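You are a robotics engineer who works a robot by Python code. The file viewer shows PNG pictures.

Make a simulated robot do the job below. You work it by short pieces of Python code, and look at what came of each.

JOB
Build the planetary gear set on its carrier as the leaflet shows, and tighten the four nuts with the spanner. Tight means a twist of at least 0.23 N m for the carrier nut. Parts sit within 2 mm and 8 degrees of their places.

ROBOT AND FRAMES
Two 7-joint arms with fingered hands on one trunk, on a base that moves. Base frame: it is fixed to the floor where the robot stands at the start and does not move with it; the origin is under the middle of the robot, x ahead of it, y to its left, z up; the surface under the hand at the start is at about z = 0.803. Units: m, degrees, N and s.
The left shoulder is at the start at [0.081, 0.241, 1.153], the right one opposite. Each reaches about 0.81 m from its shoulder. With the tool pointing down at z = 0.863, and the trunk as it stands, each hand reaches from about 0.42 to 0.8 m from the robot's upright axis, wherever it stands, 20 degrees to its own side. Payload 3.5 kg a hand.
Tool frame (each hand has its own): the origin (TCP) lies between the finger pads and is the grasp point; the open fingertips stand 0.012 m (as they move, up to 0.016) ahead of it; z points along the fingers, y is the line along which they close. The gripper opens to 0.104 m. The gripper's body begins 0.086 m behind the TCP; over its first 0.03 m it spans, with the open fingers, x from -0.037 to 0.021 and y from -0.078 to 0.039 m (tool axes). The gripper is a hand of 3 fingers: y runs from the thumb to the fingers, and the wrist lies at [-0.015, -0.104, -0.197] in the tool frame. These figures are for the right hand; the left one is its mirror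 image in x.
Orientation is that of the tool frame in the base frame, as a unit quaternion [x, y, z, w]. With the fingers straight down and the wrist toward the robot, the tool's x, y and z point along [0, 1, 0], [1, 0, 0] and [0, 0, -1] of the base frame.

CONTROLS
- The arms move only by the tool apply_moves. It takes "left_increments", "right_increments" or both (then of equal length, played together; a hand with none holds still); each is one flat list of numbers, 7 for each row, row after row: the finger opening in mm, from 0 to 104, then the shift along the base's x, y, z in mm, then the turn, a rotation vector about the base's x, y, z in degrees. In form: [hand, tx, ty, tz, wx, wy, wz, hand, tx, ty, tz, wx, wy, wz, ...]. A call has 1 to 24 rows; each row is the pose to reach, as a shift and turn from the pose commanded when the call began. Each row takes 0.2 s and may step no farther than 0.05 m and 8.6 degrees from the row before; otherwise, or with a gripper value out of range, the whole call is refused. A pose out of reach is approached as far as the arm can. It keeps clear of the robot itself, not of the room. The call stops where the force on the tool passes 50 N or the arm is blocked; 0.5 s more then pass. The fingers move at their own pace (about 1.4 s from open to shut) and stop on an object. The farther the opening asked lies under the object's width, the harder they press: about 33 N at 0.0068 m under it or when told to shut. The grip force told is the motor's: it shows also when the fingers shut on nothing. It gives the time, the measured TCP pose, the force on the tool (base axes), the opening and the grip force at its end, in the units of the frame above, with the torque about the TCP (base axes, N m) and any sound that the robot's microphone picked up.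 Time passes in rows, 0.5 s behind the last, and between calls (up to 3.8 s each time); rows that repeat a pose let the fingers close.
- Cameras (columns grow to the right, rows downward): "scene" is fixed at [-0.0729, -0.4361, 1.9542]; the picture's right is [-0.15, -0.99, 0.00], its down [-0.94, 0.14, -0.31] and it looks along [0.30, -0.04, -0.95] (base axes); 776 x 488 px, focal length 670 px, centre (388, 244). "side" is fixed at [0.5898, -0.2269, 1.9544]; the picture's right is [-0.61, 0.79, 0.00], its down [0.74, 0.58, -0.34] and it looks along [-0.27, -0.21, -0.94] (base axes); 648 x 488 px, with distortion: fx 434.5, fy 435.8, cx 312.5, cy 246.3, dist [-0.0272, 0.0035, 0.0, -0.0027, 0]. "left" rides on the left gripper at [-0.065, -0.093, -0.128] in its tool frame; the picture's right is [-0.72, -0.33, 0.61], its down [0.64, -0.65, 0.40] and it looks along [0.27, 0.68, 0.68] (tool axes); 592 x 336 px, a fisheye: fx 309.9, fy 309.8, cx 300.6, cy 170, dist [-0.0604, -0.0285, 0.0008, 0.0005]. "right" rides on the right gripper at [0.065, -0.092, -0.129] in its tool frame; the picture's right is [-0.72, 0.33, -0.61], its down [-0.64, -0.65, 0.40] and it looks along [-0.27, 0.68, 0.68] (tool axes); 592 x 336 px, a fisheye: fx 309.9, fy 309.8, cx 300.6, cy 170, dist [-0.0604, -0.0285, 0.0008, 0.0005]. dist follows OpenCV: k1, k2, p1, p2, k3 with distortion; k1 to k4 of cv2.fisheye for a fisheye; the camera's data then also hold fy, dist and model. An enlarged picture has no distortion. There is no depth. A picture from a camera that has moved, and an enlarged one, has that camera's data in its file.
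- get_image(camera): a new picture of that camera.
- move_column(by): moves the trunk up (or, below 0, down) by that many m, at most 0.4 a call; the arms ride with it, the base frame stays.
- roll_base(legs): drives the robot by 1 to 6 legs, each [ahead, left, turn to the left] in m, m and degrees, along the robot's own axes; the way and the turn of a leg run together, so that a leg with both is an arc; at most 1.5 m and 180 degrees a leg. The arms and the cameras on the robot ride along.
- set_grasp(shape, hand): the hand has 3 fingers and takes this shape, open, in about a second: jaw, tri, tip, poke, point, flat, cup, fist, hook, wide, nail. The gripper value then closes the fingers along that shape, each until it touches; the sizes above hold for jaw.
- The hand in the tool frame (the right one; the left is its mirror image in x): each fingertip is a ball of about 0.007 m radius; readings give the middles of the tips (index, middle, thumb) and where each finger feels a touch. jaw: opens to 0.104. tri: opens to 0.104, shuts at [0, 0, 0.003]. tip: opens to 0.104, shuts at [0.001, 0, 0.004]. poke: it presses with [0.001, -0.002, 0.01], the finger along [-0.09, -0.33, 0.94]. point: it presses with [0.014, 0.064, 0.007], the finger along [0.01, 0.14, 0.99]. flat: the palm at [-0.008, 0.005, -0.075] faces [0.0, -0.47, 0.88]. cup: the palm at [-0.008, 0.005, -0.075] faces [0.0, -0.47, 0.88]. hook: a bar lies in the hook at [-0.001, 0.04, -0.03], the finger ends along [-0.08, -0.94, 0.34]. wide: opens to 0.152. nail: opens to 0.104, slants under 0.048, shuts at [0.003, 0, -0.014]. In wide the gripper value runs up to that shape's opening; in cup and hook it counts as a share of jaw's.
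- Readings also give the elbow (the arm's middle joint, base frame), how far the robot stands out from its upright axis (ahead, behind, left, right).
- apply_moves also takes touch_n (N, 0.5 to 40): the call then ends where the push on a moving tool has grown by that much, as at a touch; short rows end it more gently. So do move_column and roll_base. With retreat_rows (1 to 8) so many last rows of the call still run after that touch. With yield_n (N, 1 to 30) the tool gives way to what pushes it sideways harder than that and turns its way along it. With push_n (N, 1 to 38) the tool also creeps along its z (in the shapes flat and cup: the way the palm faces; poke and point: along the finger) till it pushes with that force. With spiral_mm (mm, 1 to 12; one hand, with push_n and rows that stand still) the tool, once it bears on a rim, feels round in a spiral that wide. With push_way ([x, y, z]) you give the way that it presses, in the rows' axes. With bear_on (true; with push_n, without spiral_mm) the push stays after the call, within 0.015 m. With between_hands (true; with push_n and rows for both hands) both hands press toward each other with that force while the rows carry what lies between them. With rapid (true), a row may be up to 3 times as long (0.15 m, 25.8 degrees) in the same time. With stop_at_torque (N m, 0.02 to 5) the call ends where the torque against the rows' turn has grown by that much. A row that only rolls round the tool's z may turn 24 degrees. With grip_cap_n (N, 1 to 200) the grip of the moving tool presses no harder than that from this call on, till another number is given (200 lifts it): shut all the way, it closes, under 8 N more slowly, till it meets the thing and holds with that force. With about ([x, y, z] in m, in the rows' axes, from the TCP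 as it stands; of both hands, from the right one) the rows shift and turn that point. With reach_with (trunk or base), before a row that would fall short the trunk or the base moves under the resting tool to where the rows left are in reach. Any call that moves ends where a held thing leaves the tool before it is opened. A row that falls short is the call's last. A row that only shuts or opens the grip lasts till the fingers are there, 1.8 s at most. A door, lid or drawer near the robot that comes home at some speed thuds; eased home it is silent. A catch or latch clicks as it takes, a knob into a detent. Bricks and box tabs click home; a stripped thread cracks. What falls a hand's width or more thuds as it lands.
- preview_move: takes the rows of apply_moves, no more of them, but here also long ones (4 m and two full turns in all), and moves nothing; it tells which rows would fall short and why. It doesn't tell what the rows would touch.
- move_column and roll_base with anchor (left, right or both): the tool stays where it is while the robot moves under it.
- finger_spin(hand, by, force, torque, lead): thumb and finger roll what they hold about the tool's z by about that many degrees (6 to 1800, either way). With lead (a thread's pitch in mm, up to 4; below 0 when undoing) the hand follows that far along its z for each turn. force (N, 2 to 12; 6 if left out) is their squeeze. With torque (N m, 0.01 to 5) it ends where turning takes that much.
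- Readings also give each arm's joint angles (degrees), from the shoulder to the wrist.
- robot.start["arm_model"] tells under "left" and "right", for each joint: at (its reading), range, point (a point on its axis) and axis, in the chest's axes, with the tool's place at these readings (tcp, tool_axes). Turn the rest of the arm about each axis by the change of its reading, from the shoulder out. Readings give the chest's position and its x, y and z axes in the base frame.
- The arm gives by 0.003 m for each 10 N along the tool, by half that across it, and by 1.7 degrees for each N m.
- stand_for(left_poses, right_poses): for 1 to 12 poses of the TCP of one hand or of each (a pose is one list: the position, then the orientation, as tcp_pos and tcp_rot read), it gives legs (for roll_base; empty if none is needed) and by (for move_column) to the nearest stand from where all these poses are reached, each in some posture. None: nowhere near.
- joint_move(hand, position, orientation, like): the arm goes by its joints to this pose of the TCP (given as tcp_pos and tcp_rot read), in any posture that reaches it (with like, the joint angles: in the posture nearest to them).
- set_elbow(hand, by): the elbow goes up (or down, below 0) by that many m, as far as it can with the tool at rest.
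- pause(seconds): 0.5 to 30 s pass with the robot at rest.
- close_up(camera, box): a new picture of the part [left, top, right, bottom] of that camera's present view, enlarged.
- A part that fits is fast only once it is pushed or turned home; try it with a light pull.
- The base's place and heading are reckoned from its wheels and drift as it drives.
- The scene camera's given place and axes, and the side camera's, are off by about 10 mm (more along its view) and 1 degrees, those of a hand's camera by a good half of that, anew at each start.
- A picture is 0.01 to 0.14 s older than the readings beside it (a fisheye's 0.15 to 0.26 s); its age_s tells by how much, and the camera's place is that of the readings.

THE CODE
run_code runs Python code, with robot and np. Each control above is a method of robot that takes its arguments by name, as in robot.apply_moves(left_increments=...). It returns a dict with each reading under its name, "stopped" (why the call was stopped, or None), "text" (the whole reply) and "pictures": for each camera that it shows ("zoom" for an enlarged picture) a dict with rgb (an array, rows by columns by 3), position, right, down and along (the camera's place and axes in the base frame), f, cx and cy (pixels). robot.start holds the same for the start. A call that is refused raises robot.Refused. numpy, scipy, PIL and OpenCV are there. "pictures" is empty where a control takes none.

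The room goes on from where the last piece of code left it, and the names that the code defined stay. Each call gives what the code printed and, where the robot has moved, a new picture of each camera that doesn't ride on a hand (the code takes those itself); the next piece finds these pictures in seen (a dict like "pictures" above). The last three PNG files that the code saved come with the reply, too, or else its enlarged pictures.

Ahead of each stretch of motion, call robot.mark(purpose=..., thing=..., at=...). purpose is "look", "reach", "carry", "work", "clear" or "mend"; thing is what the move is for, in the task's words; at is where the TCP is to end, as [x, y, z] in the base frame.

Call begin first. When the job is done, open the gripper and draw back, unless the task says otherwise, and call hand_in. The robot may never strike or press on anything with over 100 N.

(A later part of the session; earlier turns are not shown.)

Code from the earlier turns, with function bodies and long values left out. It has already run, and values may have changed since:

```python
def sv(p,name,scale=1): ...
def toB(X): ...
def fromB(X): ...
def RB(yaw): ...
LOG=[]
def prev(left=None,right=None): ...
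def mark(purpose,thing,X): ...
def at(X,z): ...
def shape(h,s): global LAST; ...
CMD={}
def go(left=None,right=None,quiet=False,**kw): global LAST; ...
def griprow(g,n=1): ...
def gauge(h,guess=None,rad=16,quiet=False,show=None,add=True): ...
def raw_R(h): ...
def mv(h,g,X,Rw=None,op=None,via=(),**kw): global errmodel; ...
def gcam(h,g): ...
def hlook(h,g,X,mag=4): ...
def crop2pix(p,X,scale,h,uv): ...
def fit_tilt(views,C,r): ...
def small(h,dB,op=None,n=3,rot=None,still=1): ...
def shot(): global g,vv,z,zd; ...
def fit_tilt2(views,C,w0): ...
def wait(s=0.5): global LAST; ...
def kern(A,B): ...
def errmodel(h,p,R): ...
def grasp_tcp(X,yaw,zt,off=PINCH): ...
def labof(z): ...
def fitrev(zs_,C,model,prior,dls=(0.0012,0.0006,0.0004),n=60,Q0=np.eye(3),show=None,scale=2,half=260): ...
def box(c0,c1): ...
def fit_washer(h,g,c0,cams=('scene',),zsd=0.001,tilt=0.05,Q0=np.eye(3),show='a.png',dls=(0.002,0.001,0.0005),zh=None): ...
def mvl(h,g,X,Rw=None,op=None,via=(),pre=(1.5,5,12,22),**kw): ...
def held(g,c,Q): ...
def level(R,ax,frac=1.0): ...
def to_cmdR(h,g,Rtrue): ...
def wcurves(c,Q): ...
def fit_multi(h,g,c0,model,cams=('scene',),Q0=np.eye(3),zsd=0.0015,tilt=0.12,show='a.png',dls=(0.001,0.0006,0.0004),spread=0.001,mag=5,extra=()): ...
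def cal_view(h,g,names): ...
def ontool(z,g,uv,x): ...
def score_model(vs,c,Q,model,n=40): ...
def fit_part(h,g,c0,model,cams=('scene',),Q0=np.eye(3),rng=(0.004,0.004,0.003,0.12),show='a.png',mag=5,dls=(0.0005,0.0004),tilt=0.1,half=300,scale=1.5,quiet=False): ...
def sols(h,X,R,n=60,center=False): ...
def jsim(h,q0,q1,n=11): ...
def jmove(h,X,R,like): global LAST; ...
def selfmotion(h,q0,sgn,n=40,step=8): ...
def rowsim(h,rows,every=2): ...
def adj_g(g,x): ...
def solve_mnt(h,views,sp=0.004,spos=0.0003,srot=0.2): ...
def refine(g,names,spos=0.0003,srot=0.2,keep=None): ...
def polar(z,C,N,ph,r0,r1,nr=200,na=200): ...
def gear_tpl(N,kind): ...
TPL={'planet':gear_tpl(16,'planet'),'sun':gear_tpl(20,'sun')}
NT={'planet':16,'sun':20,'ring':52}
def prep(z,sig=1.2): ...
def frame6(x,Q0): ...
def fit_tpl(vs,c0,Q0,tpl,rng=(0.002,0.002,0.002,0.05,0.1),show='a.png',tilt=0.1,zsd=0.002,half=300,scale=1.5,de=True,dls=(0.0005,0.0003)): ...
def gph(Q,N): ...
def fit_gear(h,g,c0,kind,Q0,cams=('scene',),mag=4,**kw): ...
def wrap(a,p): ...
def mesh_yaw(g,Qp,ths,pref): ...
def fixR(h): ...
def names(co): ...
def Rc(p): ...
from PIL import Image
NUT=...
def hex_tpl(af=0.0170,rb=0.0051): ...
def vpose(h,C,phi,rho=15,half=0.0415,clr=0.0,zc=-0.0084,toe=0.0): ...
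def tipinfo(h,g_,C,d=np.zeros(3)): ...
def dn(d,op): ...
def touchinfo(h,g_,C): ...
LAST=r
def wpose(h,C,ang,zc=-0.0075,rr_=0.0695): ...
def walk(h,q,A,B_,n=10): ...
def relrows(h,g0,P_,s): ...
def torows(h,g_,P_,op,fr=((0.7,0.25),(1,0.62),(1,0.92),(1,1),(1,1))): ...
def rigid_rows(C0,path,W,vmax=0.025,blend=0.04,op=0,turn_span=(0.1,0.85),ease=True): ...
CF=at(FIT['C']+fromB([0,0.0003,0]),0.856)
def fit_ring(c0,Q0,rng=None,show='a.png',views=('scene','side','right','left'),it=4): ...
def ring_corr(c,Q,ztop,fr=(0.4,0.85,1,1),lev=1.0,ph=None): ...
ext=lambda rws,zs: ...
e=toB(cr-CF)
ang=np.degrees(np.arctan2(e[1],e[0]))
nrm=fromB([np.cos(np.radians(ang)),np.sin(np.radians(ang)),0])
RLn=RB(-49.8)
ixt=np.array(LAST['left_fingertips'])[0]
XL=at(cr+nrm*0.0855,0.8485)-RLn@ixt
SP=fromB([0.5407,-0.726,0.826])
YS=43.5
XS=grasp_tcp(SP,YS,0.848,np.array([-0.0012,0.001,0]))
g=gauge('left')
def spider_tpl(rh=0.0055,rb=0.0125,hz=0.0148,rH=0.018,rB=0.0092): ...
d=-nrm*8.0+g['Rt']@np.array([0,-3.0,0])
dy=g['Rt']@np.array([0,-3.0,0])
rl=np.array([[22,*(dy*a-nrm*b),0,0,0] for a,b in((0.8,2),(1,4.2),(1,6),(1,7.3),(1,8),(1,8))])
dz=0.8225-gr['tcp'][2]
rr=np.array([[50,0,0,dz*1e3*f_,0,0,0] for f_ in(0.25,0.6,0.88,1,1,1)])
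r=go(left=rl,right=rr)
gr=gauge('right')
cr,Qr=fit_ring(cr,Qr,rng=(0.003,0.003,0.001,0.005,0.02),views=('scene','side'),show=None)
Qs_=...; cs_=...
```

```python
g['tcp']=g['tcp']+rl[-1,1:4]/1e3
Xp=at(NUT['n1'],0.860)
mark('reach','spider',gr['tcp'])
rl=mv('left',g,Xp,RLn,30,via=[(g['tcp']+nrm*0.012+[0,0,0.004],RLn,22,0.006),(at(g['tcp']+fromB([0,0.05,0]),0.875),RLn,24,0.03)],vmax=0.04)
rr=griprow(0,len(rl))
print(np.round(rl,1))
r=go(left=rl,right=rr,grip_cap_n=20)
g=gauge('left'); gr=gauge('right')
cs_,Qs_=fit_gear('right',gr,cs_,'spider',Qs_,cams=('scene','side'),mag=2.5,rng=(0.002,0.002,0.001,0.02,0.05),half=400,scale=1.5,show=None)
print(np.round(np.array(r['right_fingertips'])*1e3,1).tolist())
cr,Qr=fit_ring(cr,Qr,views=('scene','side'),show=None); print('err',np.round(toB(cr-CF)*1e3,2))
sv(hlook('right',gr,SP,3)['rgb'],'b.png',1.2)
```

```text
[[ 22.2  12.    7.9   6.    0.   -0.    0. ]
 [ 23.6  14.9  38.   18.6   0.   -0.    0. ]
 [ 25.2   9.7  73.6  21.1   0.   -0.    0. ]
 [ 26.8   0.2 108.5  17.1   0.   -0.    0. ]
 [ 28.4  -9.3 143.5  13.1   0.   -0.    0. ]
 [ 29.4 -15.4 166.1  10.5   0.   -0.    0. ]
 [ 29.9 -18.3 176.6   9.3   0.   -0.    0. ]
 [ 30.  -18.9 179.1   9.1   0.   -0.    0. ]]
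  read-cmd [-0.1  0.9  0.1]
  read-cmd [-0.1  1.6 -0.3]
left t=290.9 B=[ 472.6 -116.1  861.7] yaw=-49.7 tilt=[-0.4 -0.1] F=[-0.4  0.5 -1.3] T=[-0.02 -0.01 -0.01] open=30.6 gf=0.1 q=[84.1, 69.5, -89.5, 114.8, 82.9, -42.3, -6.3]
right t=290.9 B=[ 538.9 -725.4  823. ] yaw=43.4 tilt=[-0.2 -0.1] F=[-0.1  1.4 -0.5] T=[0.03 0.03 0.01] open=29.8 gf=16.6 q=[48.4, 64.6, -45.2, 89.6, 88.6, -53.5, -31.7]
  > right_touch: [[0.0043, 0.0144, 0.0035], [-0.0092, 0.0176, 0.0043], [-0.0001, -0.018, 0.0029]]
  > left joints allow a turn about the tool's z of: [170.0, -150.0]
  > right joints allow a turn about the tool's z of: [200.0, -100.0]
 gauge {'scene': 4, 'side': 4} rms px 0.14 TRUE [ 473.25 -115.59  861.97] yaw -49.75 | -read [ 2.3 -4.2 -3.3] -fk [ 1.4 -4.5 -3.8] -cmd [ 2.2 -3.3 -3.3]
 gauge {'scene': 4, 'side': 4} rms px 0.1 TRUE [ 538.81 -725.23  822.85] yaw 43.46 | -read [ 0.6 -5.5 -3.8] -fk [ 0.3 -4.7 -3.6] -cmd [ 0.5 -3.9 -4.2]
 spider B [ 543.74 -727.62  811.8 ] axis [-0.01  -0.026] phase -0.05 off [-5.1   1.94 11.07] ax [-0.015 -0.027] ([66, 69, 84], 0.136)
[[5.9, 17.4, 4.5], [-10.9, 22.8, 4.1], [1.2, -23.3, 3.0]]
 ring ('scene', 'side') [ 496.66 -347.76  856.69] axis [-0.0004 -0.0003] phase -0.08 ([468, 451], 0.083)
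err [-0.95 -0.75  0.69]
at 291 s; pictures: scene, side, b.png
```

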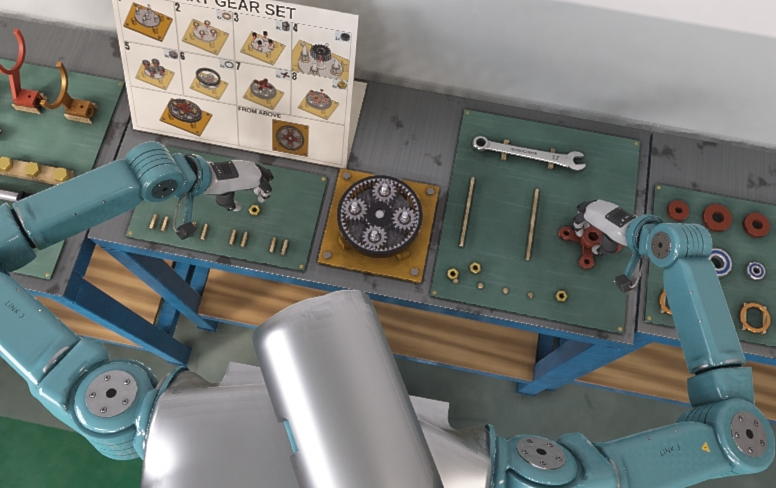

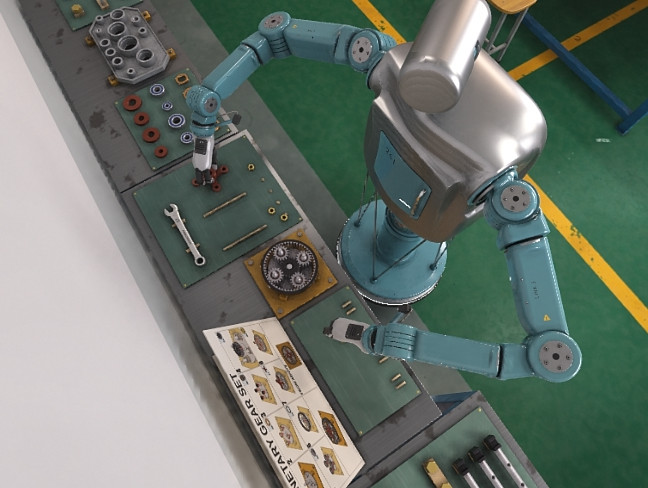

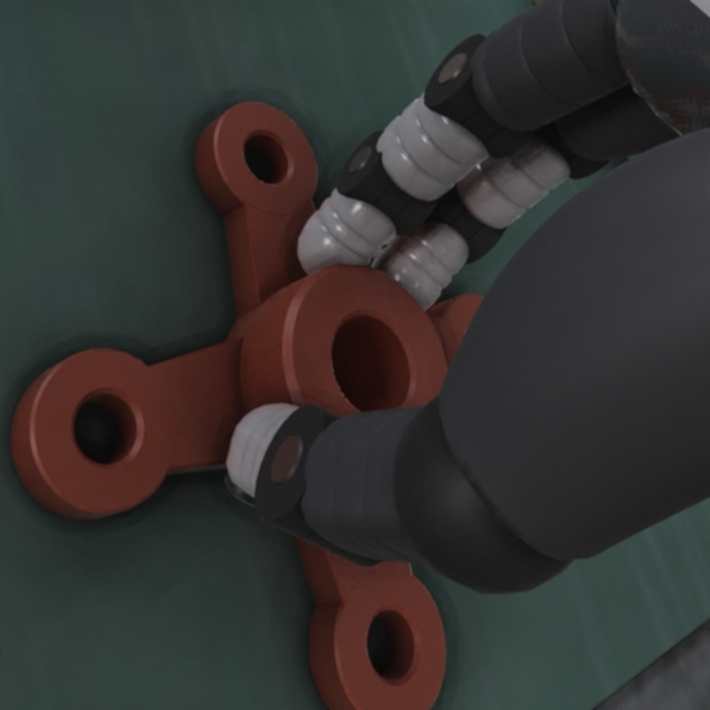

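```python
cs_,Qs_=fit_gear('right',gr,cs_,'spider',Qs_,cams=('scene','side'),mag=2.5,rng=(0.004,0.004,0.002,0.04,0.25),half=400,scale=1.5)
cs_,Qs_=fit_gear('right',gr,cs_,'spider',Qs_,cams=('scene','side'),mag=2.5,rng=(0.001,0.001,0.001,0.02,0.03),half=400,scale=1.5)
Image.open('a.png').resize((1800,600)).save('a.png')
```

```text
spider B [ 543.8  -730.12  811.21] axis [-0.001 -0.002] phase -3.15 off [-6.96  0.27 11.66] ax [-0.003 -0.003] ([159, 134, 145], 0.148)
 spider B [ 543.77 -730.17  811.22] axis [-0.001 -0.001] phase -3.2 off [-6.97  0.22 11.65] ax [-0.003 -0.003] ([160, 126, 151], 0.157)
at 291 s; pictures: a.png
```

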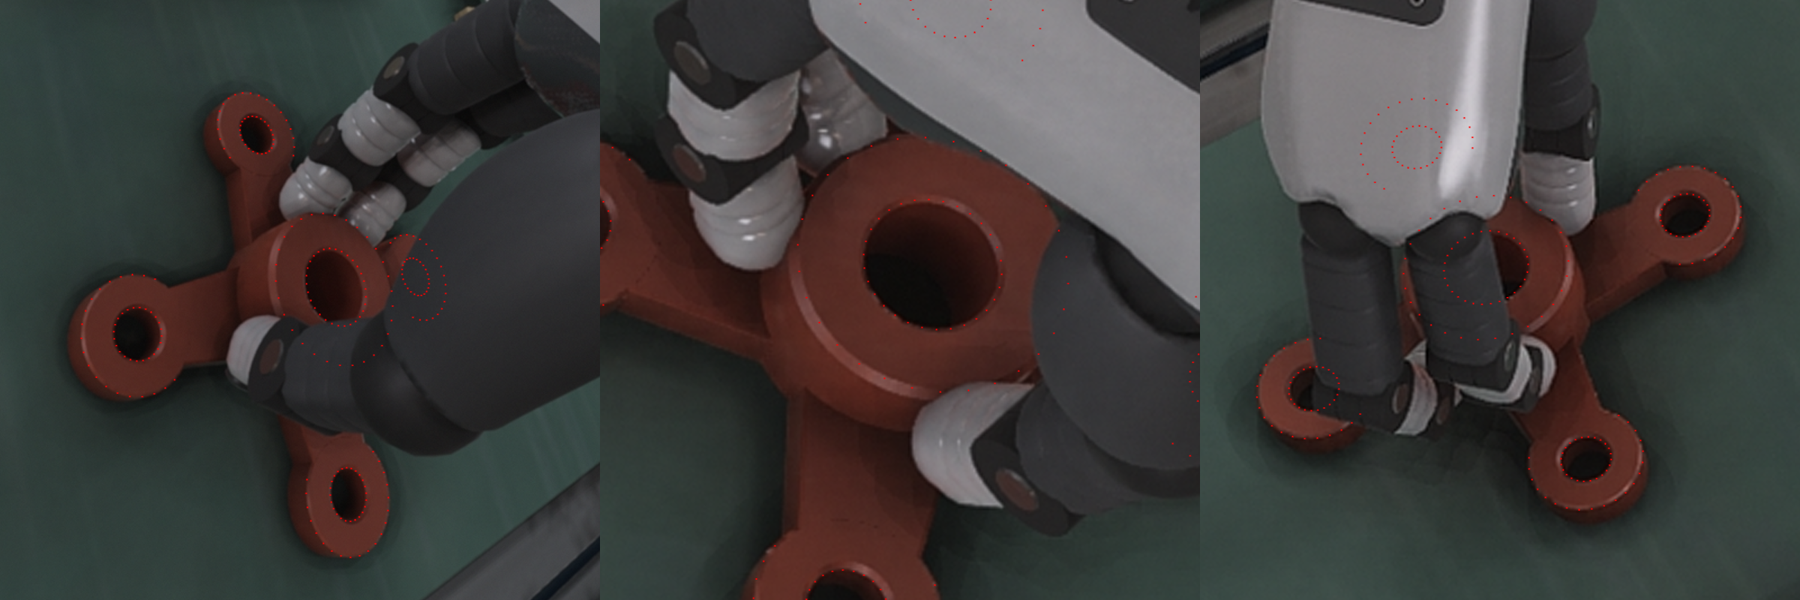

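```python
mark('mend','spider',gr['tcp'])
d=gr['Rt']@np.array([-5.2,-0.3,0])
rr=np.array([[43,*d*0.0,0,0,0],[43,*d*0.6,0,0,0],[43,*d,0,0,0],[43,*d,0,0,0]]+[[30.0,*d,0,0,0]]*4)
r=go(right=rr,grip_cap_n=200)
gr=gauge('right')
cs_,Qs_=fit_gear('right',gr,cs_,'spider',Qs_,cams=('scene','side'),mag=2.5,rng=(0.004,0.004,0.001,0.02,0.15),half=400,scale=1.5)
print(np.round(np.array(r['right_fingertips'])*1e3,1).tolist())
Image.open('a.png').resize((1800,600)).save('a.png')
```

```text
read-cmd [ 0.7  2.2 -0.5]
right t=294.0 B=[ 543.  -728.7  822.8] yaw=43.4 tilt=[-0.2 -0.1] F=[-0.4  0.1 -0.4] T=[ 0.03  0.01 -0.02] open=27.7 gf=0.1 q=[48.8, 64.1, -45.0, 88.1, 89.1, -54.0, -32.9]
  > right_touch: [[0.0084, 0.0225, 0.0119], -, -]
  > right joints allow a turn about the tool's z of: [200.0, -90.0]
 gauge {'scene': 4, 'side': 4} rms px 0.15 TRUE [ 542.36 -729.41  822.85] yaw 43.45 | -read [-0.  -6.3 -3.7] -fk [ 0.4 -4.7 -3.7] -cmd [ 0.7 -4.1 -4.2]
 spider B [ 546.12 -733.14  811.37] axis [ 0.01  -0.016] phase -7.1 off [-5.26  0.18 11.49] ax [-0.021 -0.005] ([33, 33, 45], 0.194)
[[5.9, 22.4, 3.2], [-11.3, 21.4, 4.4], [-0.3, -23.0, 2.2]]
at 294 s; pictures: scene, side, a.png
```

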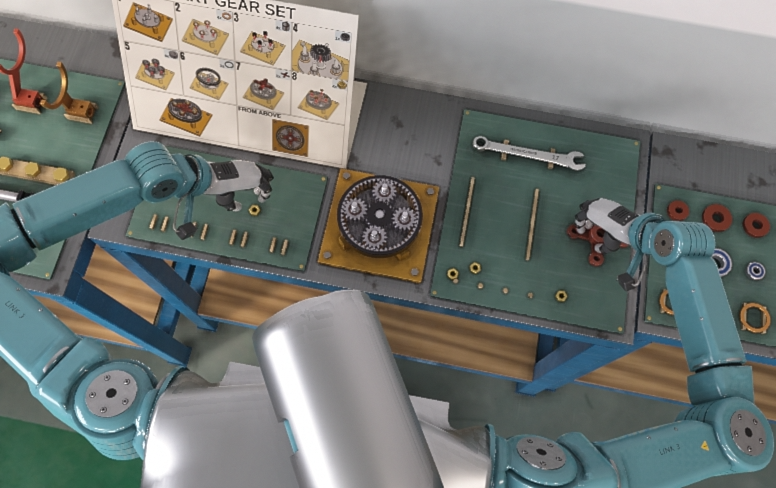

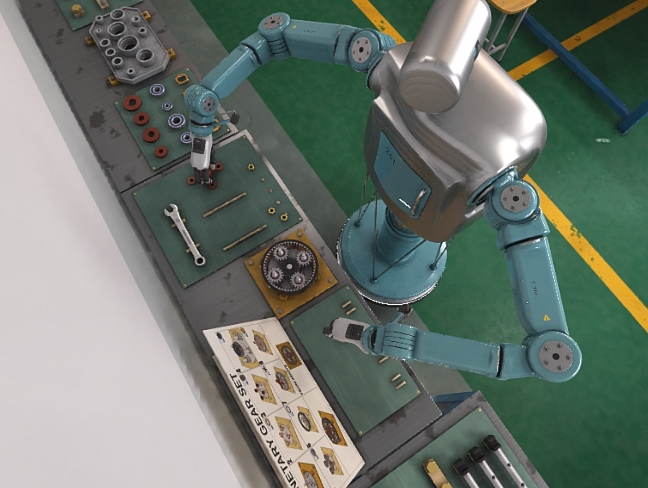

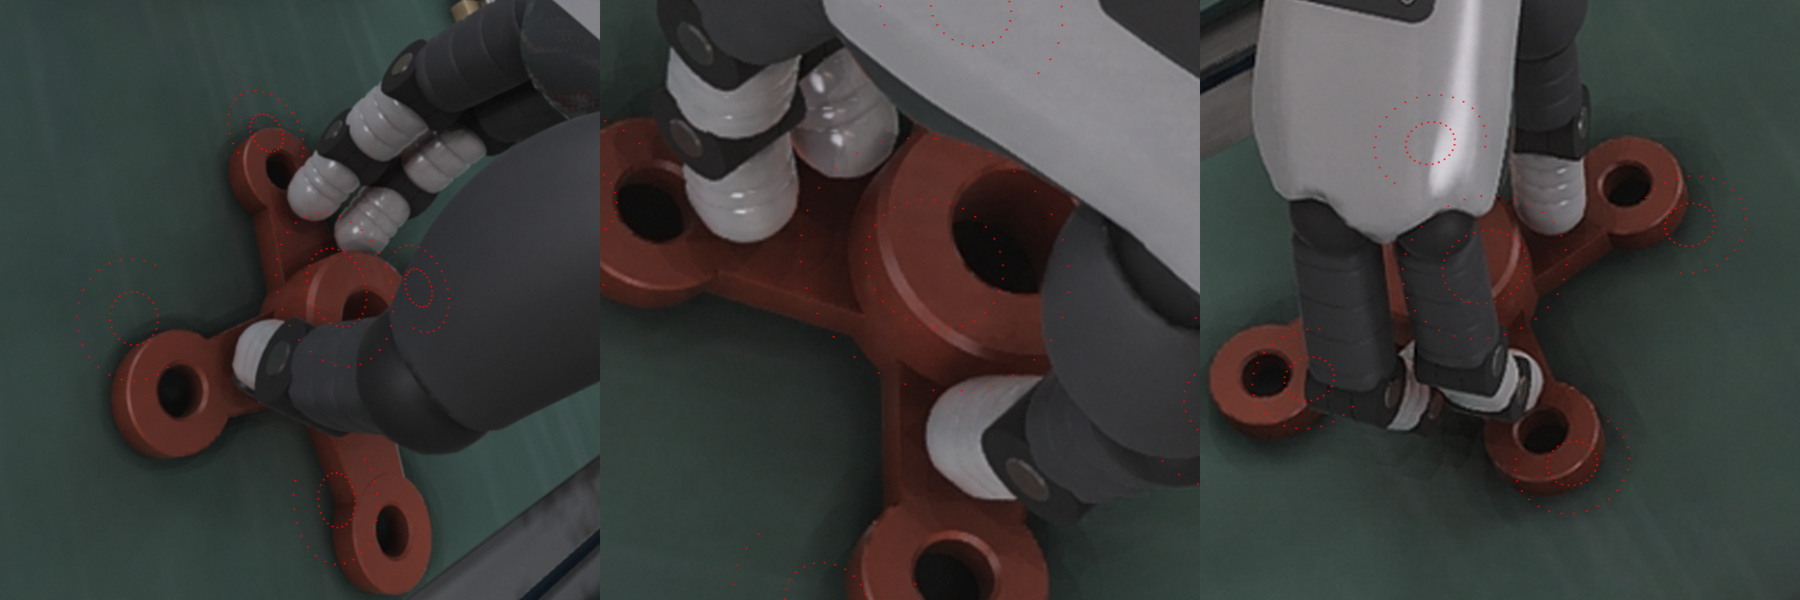

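```python
c0=gr['tcp']+gr['Rt']@np.array([-0.018,-0.002,0.0115])
cs_,Qs_=fit_gear('right',gr,c0,'spider',-3,cams=('scene','side'),mag=2.5,rng=(0.007,0.007,0.001,0.01,0.3),half=400,scale=1.5,show=None)
cs_,Qs_=fit_gear('right',gr,cs_,'spider',Qs_,cams=('scene','side'),mag=2.5,rng=(0.001,0.001,0.001,0.01,0.03),half=400,scale=1.5)
Image.open('a.png').resize((1800,600)).save('a.png')
for r_i in LOG:
    if r_i.get('left_shape')=='tip': print(round(r_i['clock'],1),round(r_i['left_opening']*1e3,1),np.round(np.array(r_i['left_fingertips'])*1e3,1).tolist())
```

```text
spider B [ 553.46 -744.33  811.26] axis [-0.  0.] phase -0.04 off [-18.43  -2.18  11.64] ax [-0.002 -0.002] ([129, 120, 146], 0.135)
 spider B [ 553.48 -744.37  811.26] axis [-0.001 -0.   ] phase -0.02 off [-18.48  -2.2   11.64] ax [-0.002 -0.002] ([140, 118, 143], 0.136)
7.3 44.1 [[-0.5, 29.4, 3.7], [8.6, -4.3, -47.0], [-0.7, -30.3, 2.8]]
8.2 39.9 [[0.3, 26.1, 4.0], [8.6, -4.3, -47.0], [0.1, -27.6, 3.0]]
9.1 31.5 [[0.2, 20.5, 2.6], [8.9, -5.0, -52.7], [-0.2, -20.3, 2.3]]
10.1 10.9 [[0.0, 14.3, 5.0], [9.1, -3.6, -47.1], [0.1, -14.3, 3.0]]
13.4 41.5 [[0.2, 27.8, 3.3], [9.1, -1.8, -47.0], [-0.3, -29.2, 2.9]]
15.2 25.3 [[-0.6, 20.2, 3.6], [8.3, -2.7, -49.4], [-0.3, -21.4, 3.7]]
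18.5 25.5 [[-0.6, 20.2, 3.6], [8.8, -2.7, -55.3], [-0.4, -19.6, 2.6]]
21.4 18.0 [[-0.2, 13.7, 3.3], [8.8, -2.7, -55.3], [0.1, -14.7, 3.2]]
23.0 36.2 [[-0.2, 24.5, 3.2], [9.5, -4.1, -48.4], [0.8, -24.6, 3.1]]
25.6 25.6 [[0.6, 20.1, 4.7], [9.1, -4.4, -54.7], [0.3, -20.9, 2.4]]
26.8 26.4 [[-1.1, 19.0, 3.7], [9.1, -4.4, -54.7], [-0.5, -18.7, 3.3]]
30.4 20.7 [[-0.4, 14.4, 2.4], [9.3, -3.8, -53.3], [-0.3, -17.4, 1.9]]
32.0 23.1 [[-0.2, 18.3, 3.9], [9.1, -4.0, -49.8], [-0.1, -19.2, 2.6]]
39.7 26.8 [[1.0, 20.2, 3.7], [8.8, -3.9, -49.7], [-0.6, -21.0, 2.8]]
41.4 35.4 [[-0.1, 25.1, 4.8], [9.0, -3.7, -47.1], [0.0, -26.0, 2.4]]
43.4 35.6 [[-0.1, 25.1, 4.8], [9.0, -3.7, -47.1], [0.0, -26.0, 2.4]]
44.8 35.8 [[-0.1, 25.1, 4.8], [9.0, -3.7, -47.1], [0.0, -26.0, 2.4]]
47.5 39.1 [[-0.6, 26.8, 4.4], [9.0, -3.7, -47.1], [0.5, -28.4, 2.6]]
49.8 22.7 [[0.6, 14.7, 2.8], [8.0, -3.8, -53.3], [-0.1, -15.7, 2.1]]
51.6 37.2 [[0.0, 27.2, 3.2], [8.1, -4.1, -47.6], [0.4, -27.0, 3.7]]
at 294 s; pictures: a.png
```

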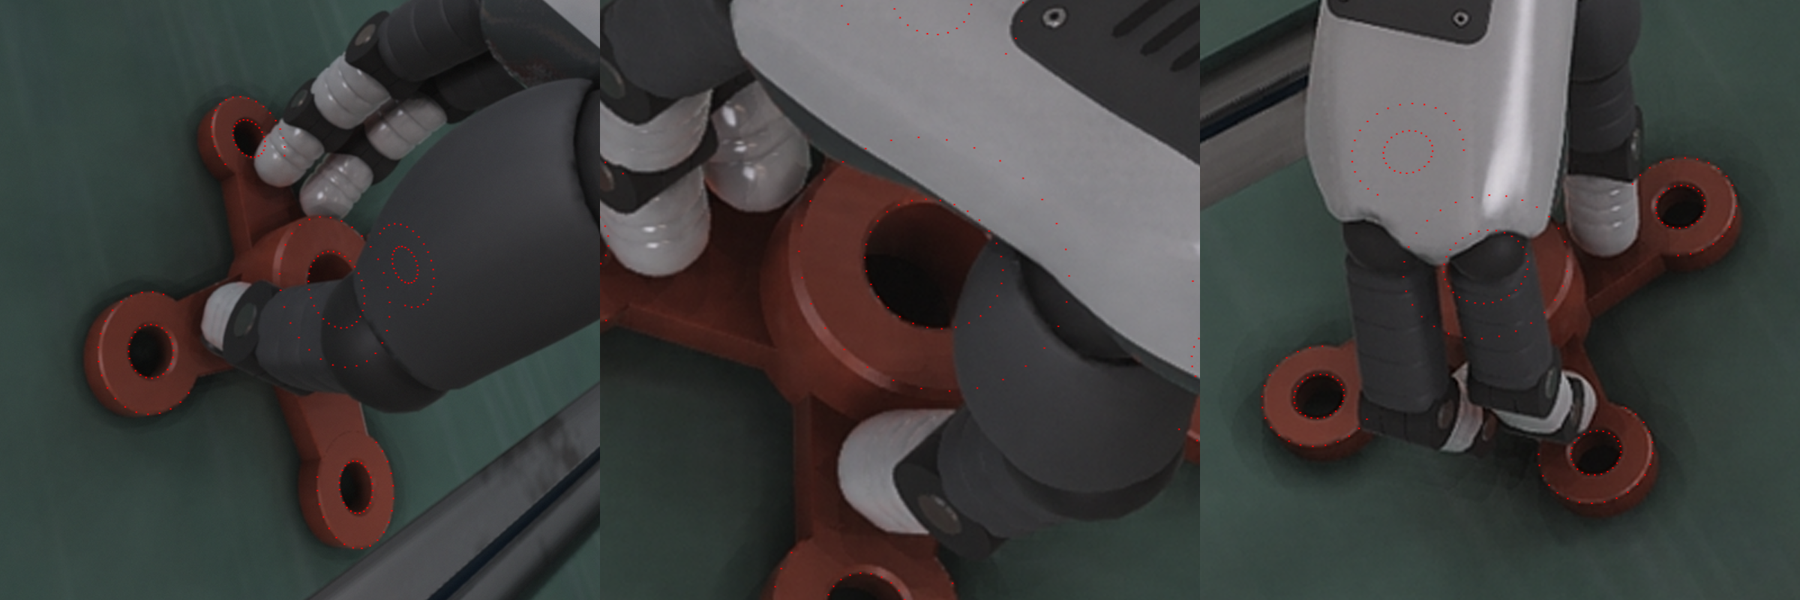

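```python
YS=45.0
XS=grasp_tcp(cs_,YS,0.8175,np.array([0,-0.0004,0]))
mark('mend','spider',XS)
rr=mv('right',gr,at(XS,0.845),YS,70,via=[(at(gr['tcp'],0.843),None,45,0.008)],vmax=0.02)
rr[0,0]=42
print(np.round(rr,1))
r=go(right=rr)
r=shape('right','tip')
gr=gauge('right')
d=(XS-gr['tcp'])*1e3; print(np.round(toB(d),1))
rr=np.array([[o_,d[0]*a,d[1]*a,d[2]*b,0,0,0] for o_,a,b in((48,0.6,0.1),(48,1,0.3),(48,1,0.55),(48,1,0.8),(48,1,0.95),(48,1,1),(48,1,1))])
r=go(right=rr)
gr=gauge('right')
cs_,Qs_=fit_gear('right',gr,cs_,'spider',Qs_,cams=('scene','side'),mag=2.5,rng=(0.001,0.001,0.001,0.01,0.03),half=400,scale=1.5)
print(np.round(np.array(r['right_fingertips'])*1e3,1).tolist())
Image.open('a.png').resize((1800,600)).save('a.png')
```

```text
[[ 42.    0.8  -2.6  19.1   0.   -0.    0.2]
 [ 65.9   4.8 -14.7  21.8   0.   -0.    1.3]
 [ 70.    5.7 -17.7  22.2   0.   -0.    1.5]]
  read-cmd [ 1.   0.7 -2.3]
right t=295.1 B=[ 554.7 -744.9  843.2] yaw=44.7 tilt=[0.2 0.1] F=[ 0.5 -0.5 -0.1] T=[ 0.03 -0.03  0.  ] open=70.1 gf=0.0 q=[52.3, 63.0, -43.5, 83.2, 92.3, -59.2, -37.9]
  > right joints allow a turn about the tool's z of: [210.0, -70.0]
right t=296.0 B=[ 554.5 -744.7  843. ] yaw=44.7 tilt=[0.2 0.1] F=[ 0.9  0.  -0.9] T=[-0.01 -0.03  0.01] open=93.3 gf=0.0 q=[52.3, 63.0, -43.5, 83.3, 92.2, -59.1, -37.9]
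[[0.0007, 0.0546, 0.0044], [-0.0091, -0.0043, -0.0455], [0.0006, -0.0584, 0.001]]
 gauge {'scene': 4, 'side': 4} rms px 0.22 TRUE [ 554.42 -744.85  843.76] yaw 44.79 | -read [ 0.5 -5.8 -2.9] -fk [ 0.5 -5.6 -3.7] -cmd [ 1.4 -4.8 -5.4]
[ -0.7   0.8 -26.3]
  read-cmd [ 0.8  0.9 -0.7]
right t=299.3 B=[ 553.8 -744.   818.6] yaw=44.7 tilt=[0.2 0.1] F=[0.3 0.3 0.3] T=[ 0.01 -0.01 -0.03] open=47.7 gf=0.1 q=[49.8, 61.7, -43.8, 81.6, 91.9, -56.5, -39.9]
  > right joints allow a turn about the tool's z of: [200.0, -70.0]
 gauge {'scene': 4, 'side': 4} rms px 0.16 TRUE [ 552.97 -744.05  818.8 ] yaw 44.79 | -read [-0.2 -5.7 -3.4] -fk [ 0.7 -5.6 -3. ] -cmd [ 0.6 -4.8 -4.1]
 spider B [ 553.43 -744.49  811.09] axis [ 0. -0.] phase -0.04 off [-0.65  0.    7.71] ax [0.002 0.002] ([157, 126, 167], 0.151)
[[0.0, 31.9, 3.8], [-9.0, -4.2, -47.0], [0.2, -31.4, 3.0]]
at 299 s; pictures: scene, side, a.png
```

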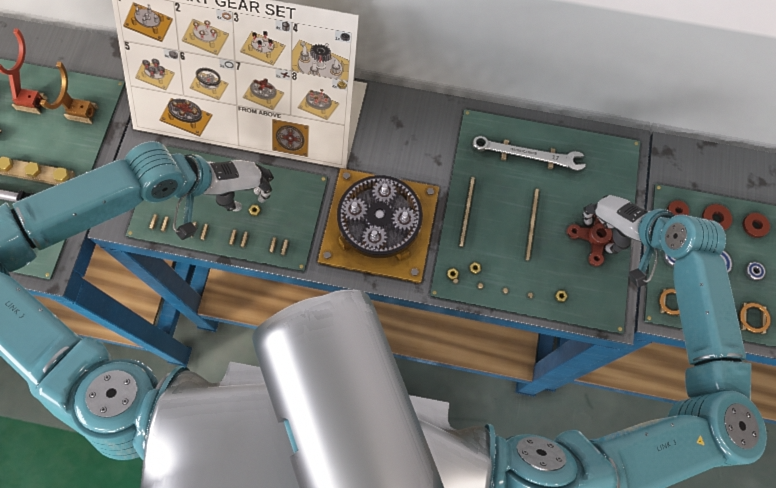

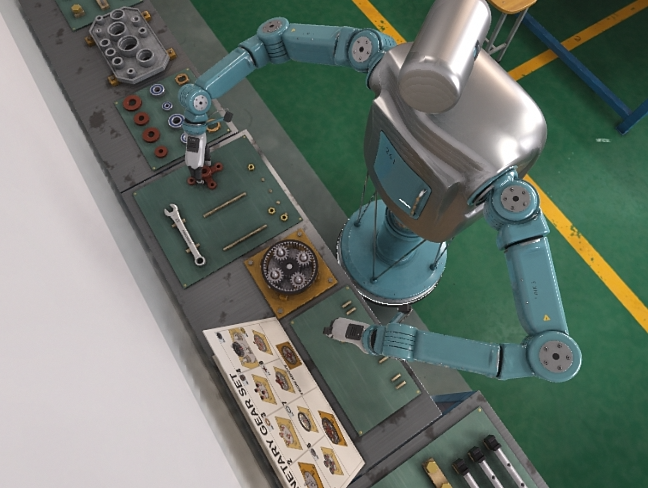

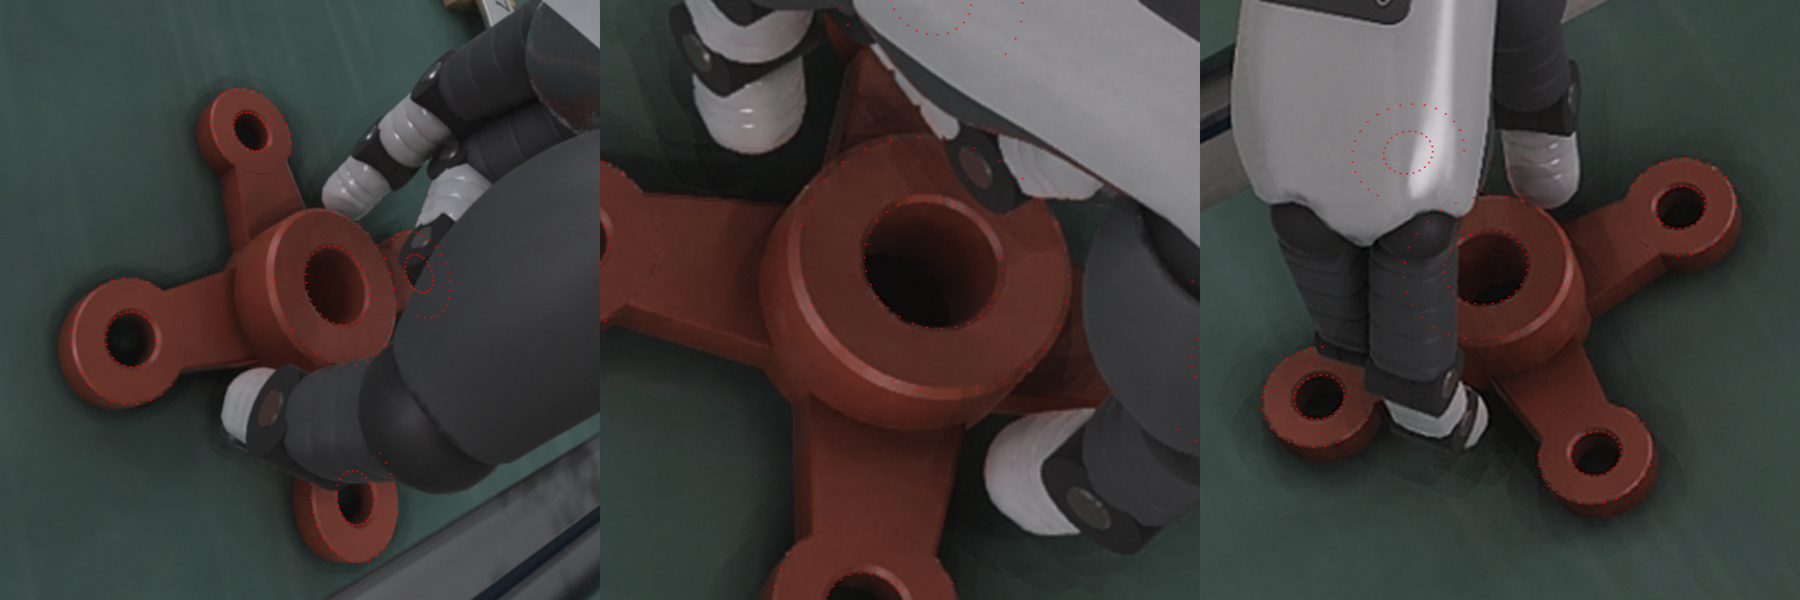

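```python
d=gr['Rt']@np.array([-0.6,0,1.0])
mark('reach','spider',gr['tcp']+d/1e3)
rr=np.array([[40,*d,0,0,0]]+[[0,*d,0,0,0]]*4)
r=go(right=rr,grip_cap_n=18)
gr=gauge('right')
cs_,Qs_=fit_gear('right',gr,cs_,'spider',Qs_,cams=('scene','side'),mag=2.5,rng=(0.003,0.003,0.001,0.04,0.1),half=400,scale=1.5,show=None)
print(np.round(np.array(r['right_fingertips'])*1e3,1).tolist())
o_=held(gr,cs_,Qs_)[0]
if abs(o_[0])<0.002 and r['right_finger_force']>12:
    mark('carry','spider',gr['tcp']+[0,0,0.008])
    r=go(right=[[0,0,0,z_,0,0,0] for z_ in(1.5,5,7.5,8,8)]); print(r.get('right_mean force'))
    gr=gauge('right')
    cs_,Qs_=fit_gear('right',gr,cs_+[0,0,0.007],'spider',Qs_,cams=('scene','side'),mag=2.5,rng=(0.003,0.003,0.003,0.12,0.1),half=400,scale=1.5)
    Image.open('a.png').resize((1800,600)).save('a.png')
```

```text
read-cmd [ 0.2  0.6 -0.9]
right t=301.2 B=[ 553.6 -744.7  817.4] yaw=44.7 tilt=[0.2 0.1] F=[-1.2  0.5  0.7] T=[-0.01  0.03 -0.01] open=32.7 gf=8.6 q=[49.9, 61.4, -43.8, 81.1, 92.0, -56.6, -40.3]
  > right_touch: [[-0.0015, 0.0193, 0.0039], -, [-0.0003, -0.0185, 0.0031]]
  > right joints allow a turn about the tool's z of: [200.0, -60.0]
 gauge {'scene': 4, 'side': 4} rms px 0.15 TRUE [ 553.9  -744.75  817.55] yaw 44.81 | -read [ 0.9 -5.7 -3.4] -fk [ 0.8 -6.3 -3.4] -cmd [ 1.1 -5.  -4.4]
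 spider B [ 554.59 -744.19  810.91] axis [-0.003 -0.001] phase -0.11 off [-0.11  0.88  6.65] ax [ 0.004 -0.001] ([173, 131, 167], 0.166)
[[0.9, 23.1, 4.0], [-8.3, -4.0, -56.3], [0.6, -25.1, 2.8]]
at 301 s; pictures: scene, side, 1584_zoom.png, 1585_zoom.png, 1586_zoom.png
```

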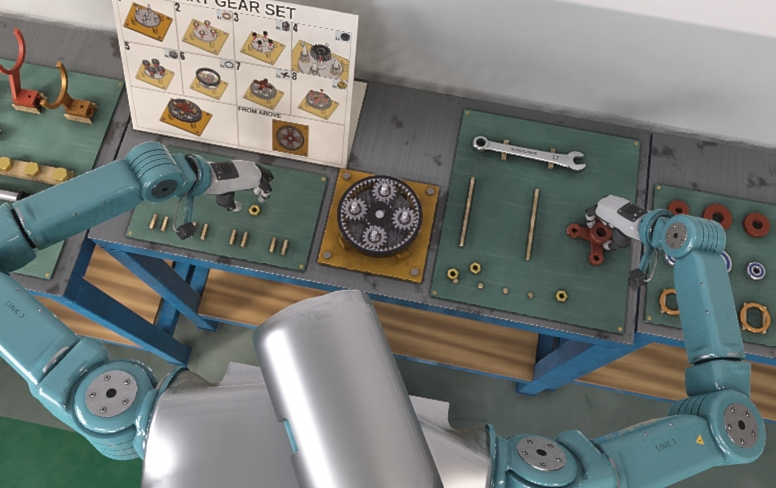

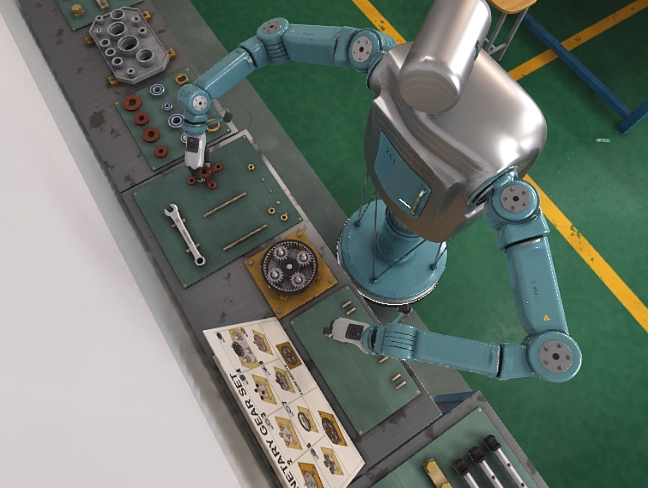

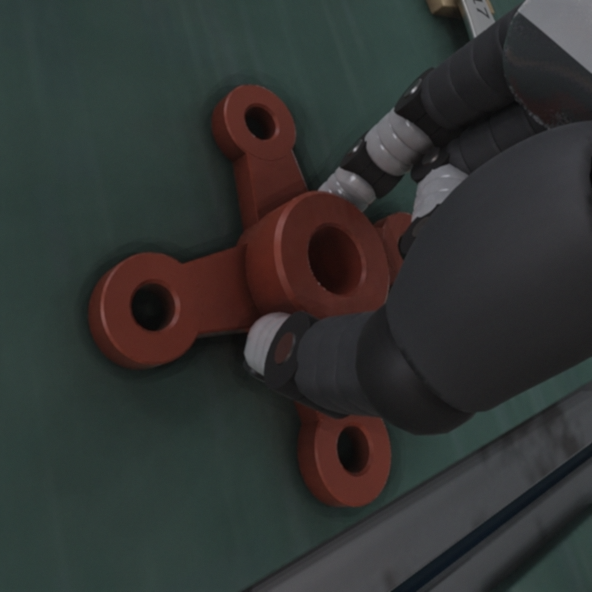

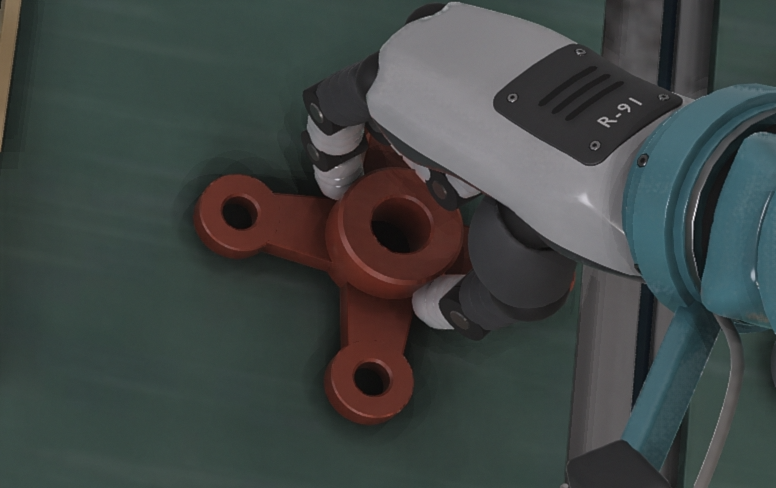

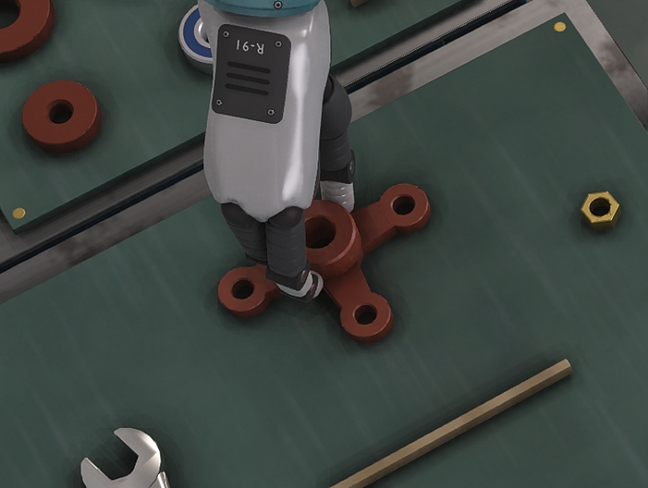

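```python
mark('carry','spider',gr['tcp']+[0,0,0.008])
r=go(right=[[0,0,0,z_,0,0,0] for z_ in(1,4.5,7.5,8,8,8)]); print(r.get('right_mean force'))
gr=gauge('right')
cs_,Qs_=fit_gear('right',gr,cs_+[0,0,0.006],'spider',Qs_,cams=('scene','side'),mag=2.5,rng=(0.003,0.003,0.005,0.12,0.1),half=400,scale=1.5)
print(np.round(np.array(r['right_fingertips'])*1e3,1).tolist())
Image.open('a.png').resize((1800,600)).save('a.png')
```

```text
read-cmd [0.4 1.3 2. ]
right t=303.0 B=[ 553.8 -744.1  828.3] yaw=44.7 tilt=[ 0.2 -0.1] F=[-1.5  0.9  1.9] T=[ 0.02  0.01 -0.01] open=13.3 gf=0.0 q=[50.6, 62.1, -43.5, 82.2, 91.9, -57.5, -39.1]
  > right joints allow a turn about the tool's z of: [210.0, -70.0]
[-0.08, 1.12, 1.29]
 gauge {'scene': 4, 'side': 4} rms px 0.12 TRUE [ 553.62 -743.8   827.59] yaw 44.76 | -read [ 0.4 -5.4 -4.3] -fk [ 0.7 -5.3 -3.8] -cmd [ 0.8 -4.1 -2.3]
 spider B [ 557.39 -745.02  815.87] axis [0.092 0.055] phase 4.34 off [-3.54  1.79 11.72] ax [-0.024  0.107] ([30, 32, 31], 0.158)
[[1.6, 5.9, 1.5], [-9.5, -2.4, -57.3], [2.0, -5.4, 0.0]]
at 303 s; pictures: scene, side, a.png
```

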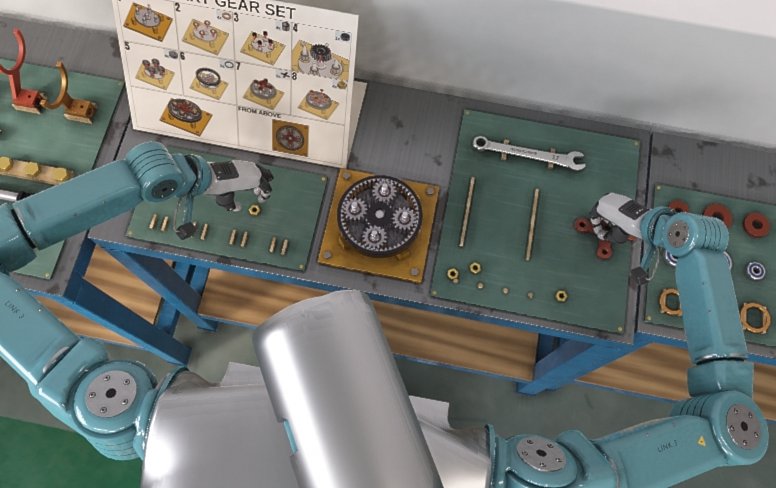

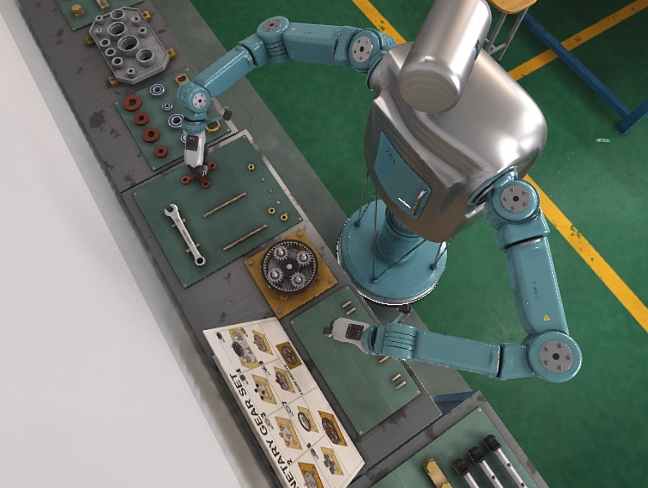

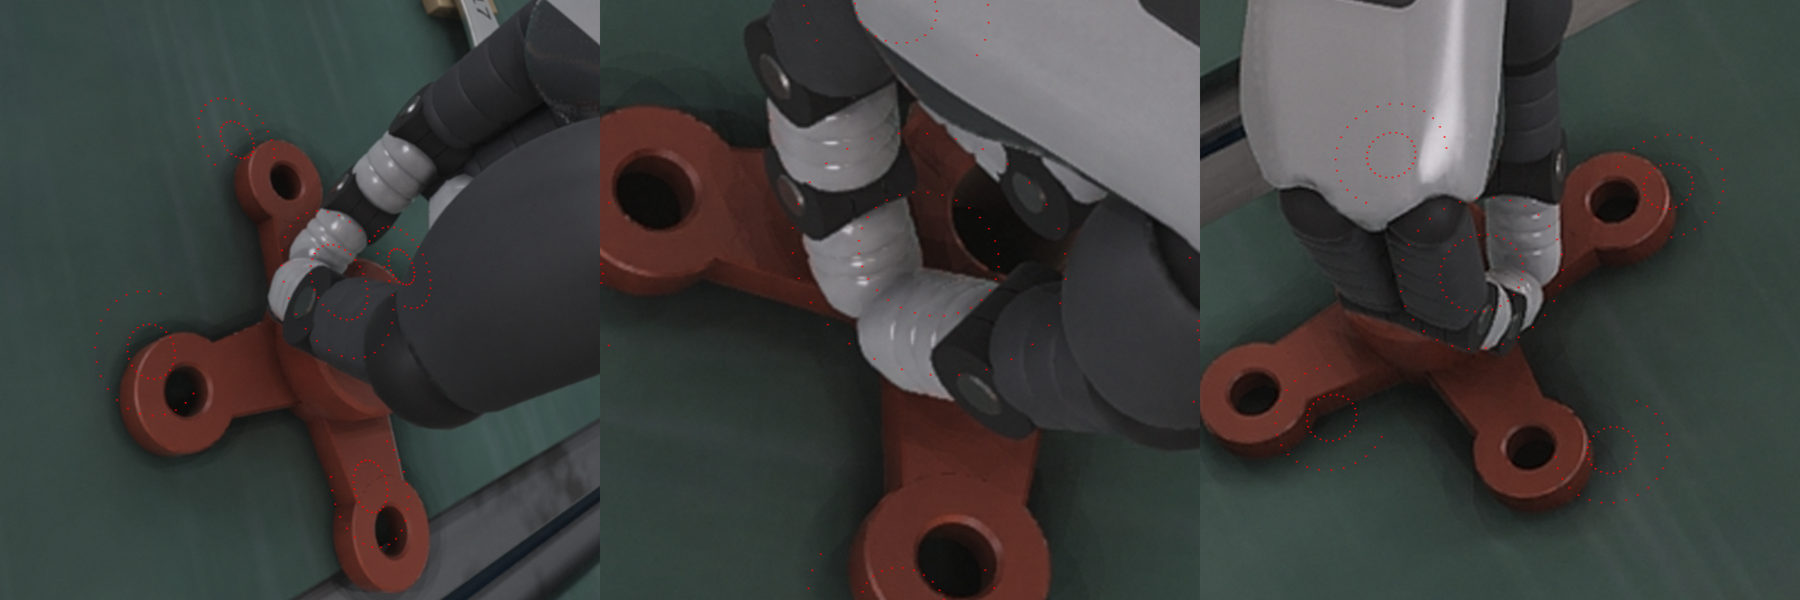

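```python
c0=at(gr['tcp']+gr['Rt']@np.array([-0.016,0.0,0]),0.811)
cs_,Qs_=fit_gear('right',gr,c0,'spider',0,cams=('scene','side'),mag=2.5,rng=(0.007,0.007,0.001,0.01,0.3),half=400,scale=1.5,show=None)
cs_,Qs_=fit_gear('right',gr,cs_,'spider',Qs_,cams=('scene','side'),mag=2.5,rng=(0.001,0.001,0.001,0.01,0.03),half=400,scale=1.5)
Image.open('a.png').resize((1800,600)).save('a.png')
print(LOG[-1]['text']); print(LOG[-2]['text'])
```

```text
spider B [ 568.84 -757.08  810.98] axis [0.    0.002] phase 0.52 off [-20.17   1.42  16.58] ax [0.003 0.004] ([137, 113, 147], 0.165)
 spider B [ 568.85 -757.13  811.01] axis [0.001 0.001] phase 0.48 off [-20.22   1.39  16.55] ax [0.001 0.003] ([134, 119, 148], 0.136)
clock: 303.0
left_tcp_pos: [0.4051, -0.2639, 0.8652]
left_tcp_rot: [0.984, 0.178, -0.001, 0.003]
left_wrist_force: [-0.5, -0.6, 0.3]
left_mean force: [-0.09, 0.22, -0.12]
left_ft_torque: [-0.02, 0.01, -0.02]
left_opening: 0.0306
left_finger_force: 0.1
left_shape: jaw
left_fingertips: [[-0.006, 0.0218, 0.0049], [0.0106, 0.0221, 0.0035], [0.0003, -0.0224, 0.0034]]
left_joint angles: [84.1, 69.5, -89.6, 114.9, 82.9, -42.3, -6.3]
left_elbow: [0.2431, 0.0747, 1.1158]
right_tcp_pos: [0.2707, -0.8821, 0.8319]
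right_tcp_rot: [0.538, 0.843, 0.002, 0.0]
right_wrist_force: [-1.1, 1.3, 1.9]
right_mean force: [-0.08, 1.12, 1.29]
right_ft_torque: [0.02, 0.0, -0.01]
right_opening: 0.0133
right_finger_force: 0.0
right_shape: tip
right_fingertips: [[0.0016, 0.0059, 0.0015], [-0.0095, -0.0024, -0.0573], [0.002, -0.0054, 0.0]]
right_joint angles: [50.6, 62.1, -43.5, 82.2, 91.9, -57.5, -39.1]
right_elbow: [-0.0882, -0.8797, 1.0485]
right joints allow a turn about the tool's z of: [210.0, -70.0]
trunk travel left (down, up): [-0.252, 0.502]
robot x, y, heading: [-0.124, -0.3383, -18.8]
stands out: [0.588, 0.24, 0.578, 0.567]
chest position: [-0.062, -0.3623, 1.1575]
chest axes: [[0.933, -0.3175, -0.1693], [0.3221, 0.9467, -0.0002], [0.1604, -0.0543, 0.9856]]
clock: 301.2
left_tcp_pos: [0.4052, -0.2642, 0.8652]
left_tcp_rot: [0.984, 0.178, -0.001, 0.003]
left_wrist_force: [0.0, 0.7, -0.9]
left_mean force: [-0.15, 0.01, 0.04]
left_ft_torque: [0.0, -0.03, -0.04]
left_opening: 0.0306
left_finger_force: 0.1
left_shape: jaw
left_fingertips: [[-0.006, 0.0218, 0.0049], [0.0106, 0.0221, 0.0035], [0.0003, -0.0224, 0.0034]]
left_joint angles: [84.1, 69.5, -89.5, 114.9, 82.9, -42.3, -6.3]
left_elbow: [0.2431, 0.0747, 1.1158]
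right_tcp_pos: [0.2703, -0.8826, 0.821]
right_tcp_rot: [0.538, 0.843, 0.002, -0.001]
right_wrist_force: [-0.9, 0.9, 0.7]
right_mean force: [-0.62, 0.14, -0.01]
right_ft_torque: [0.0, 0.03, -0.01]
right_opening: 0.0327
right_finger_force: 8.6
right_shape: tip
right_fingertips: [[0.0009, 0.0231, 0.004], [-0.0083, -0.004, -0.0563], [0.0006, -0.0251, 0.0028]]
right_touch: [[-0.0015, 0.0193, 0.0039], -, [-0.0003, -0.0185, 0.0031]]
right_joint angles: [49.9, 61.4, -43.8, 81.1, 92.0, -56.6, -40.3]
right_elbow: [-0.0877, -0.8771, 1.0432]
right joints allow a turn about the tool's z of: [200.0, -60.0]
trunk travel left (down, up): [-0.252, 0.502]
robot x, y, heading: [-0.124, -0.3383, -18.8]
stands out: [0.589, 0.24, 0.578, 0.566]
chest position: [-0.0619, -0.3626, 1.1575]
chest axes: [[0.933, -0.3174, -0.1695], [0.3221, 0.9467, 0.0], [0.1605, -0.0546, 0.9855]]
at 303 s; pictures: a.png
```

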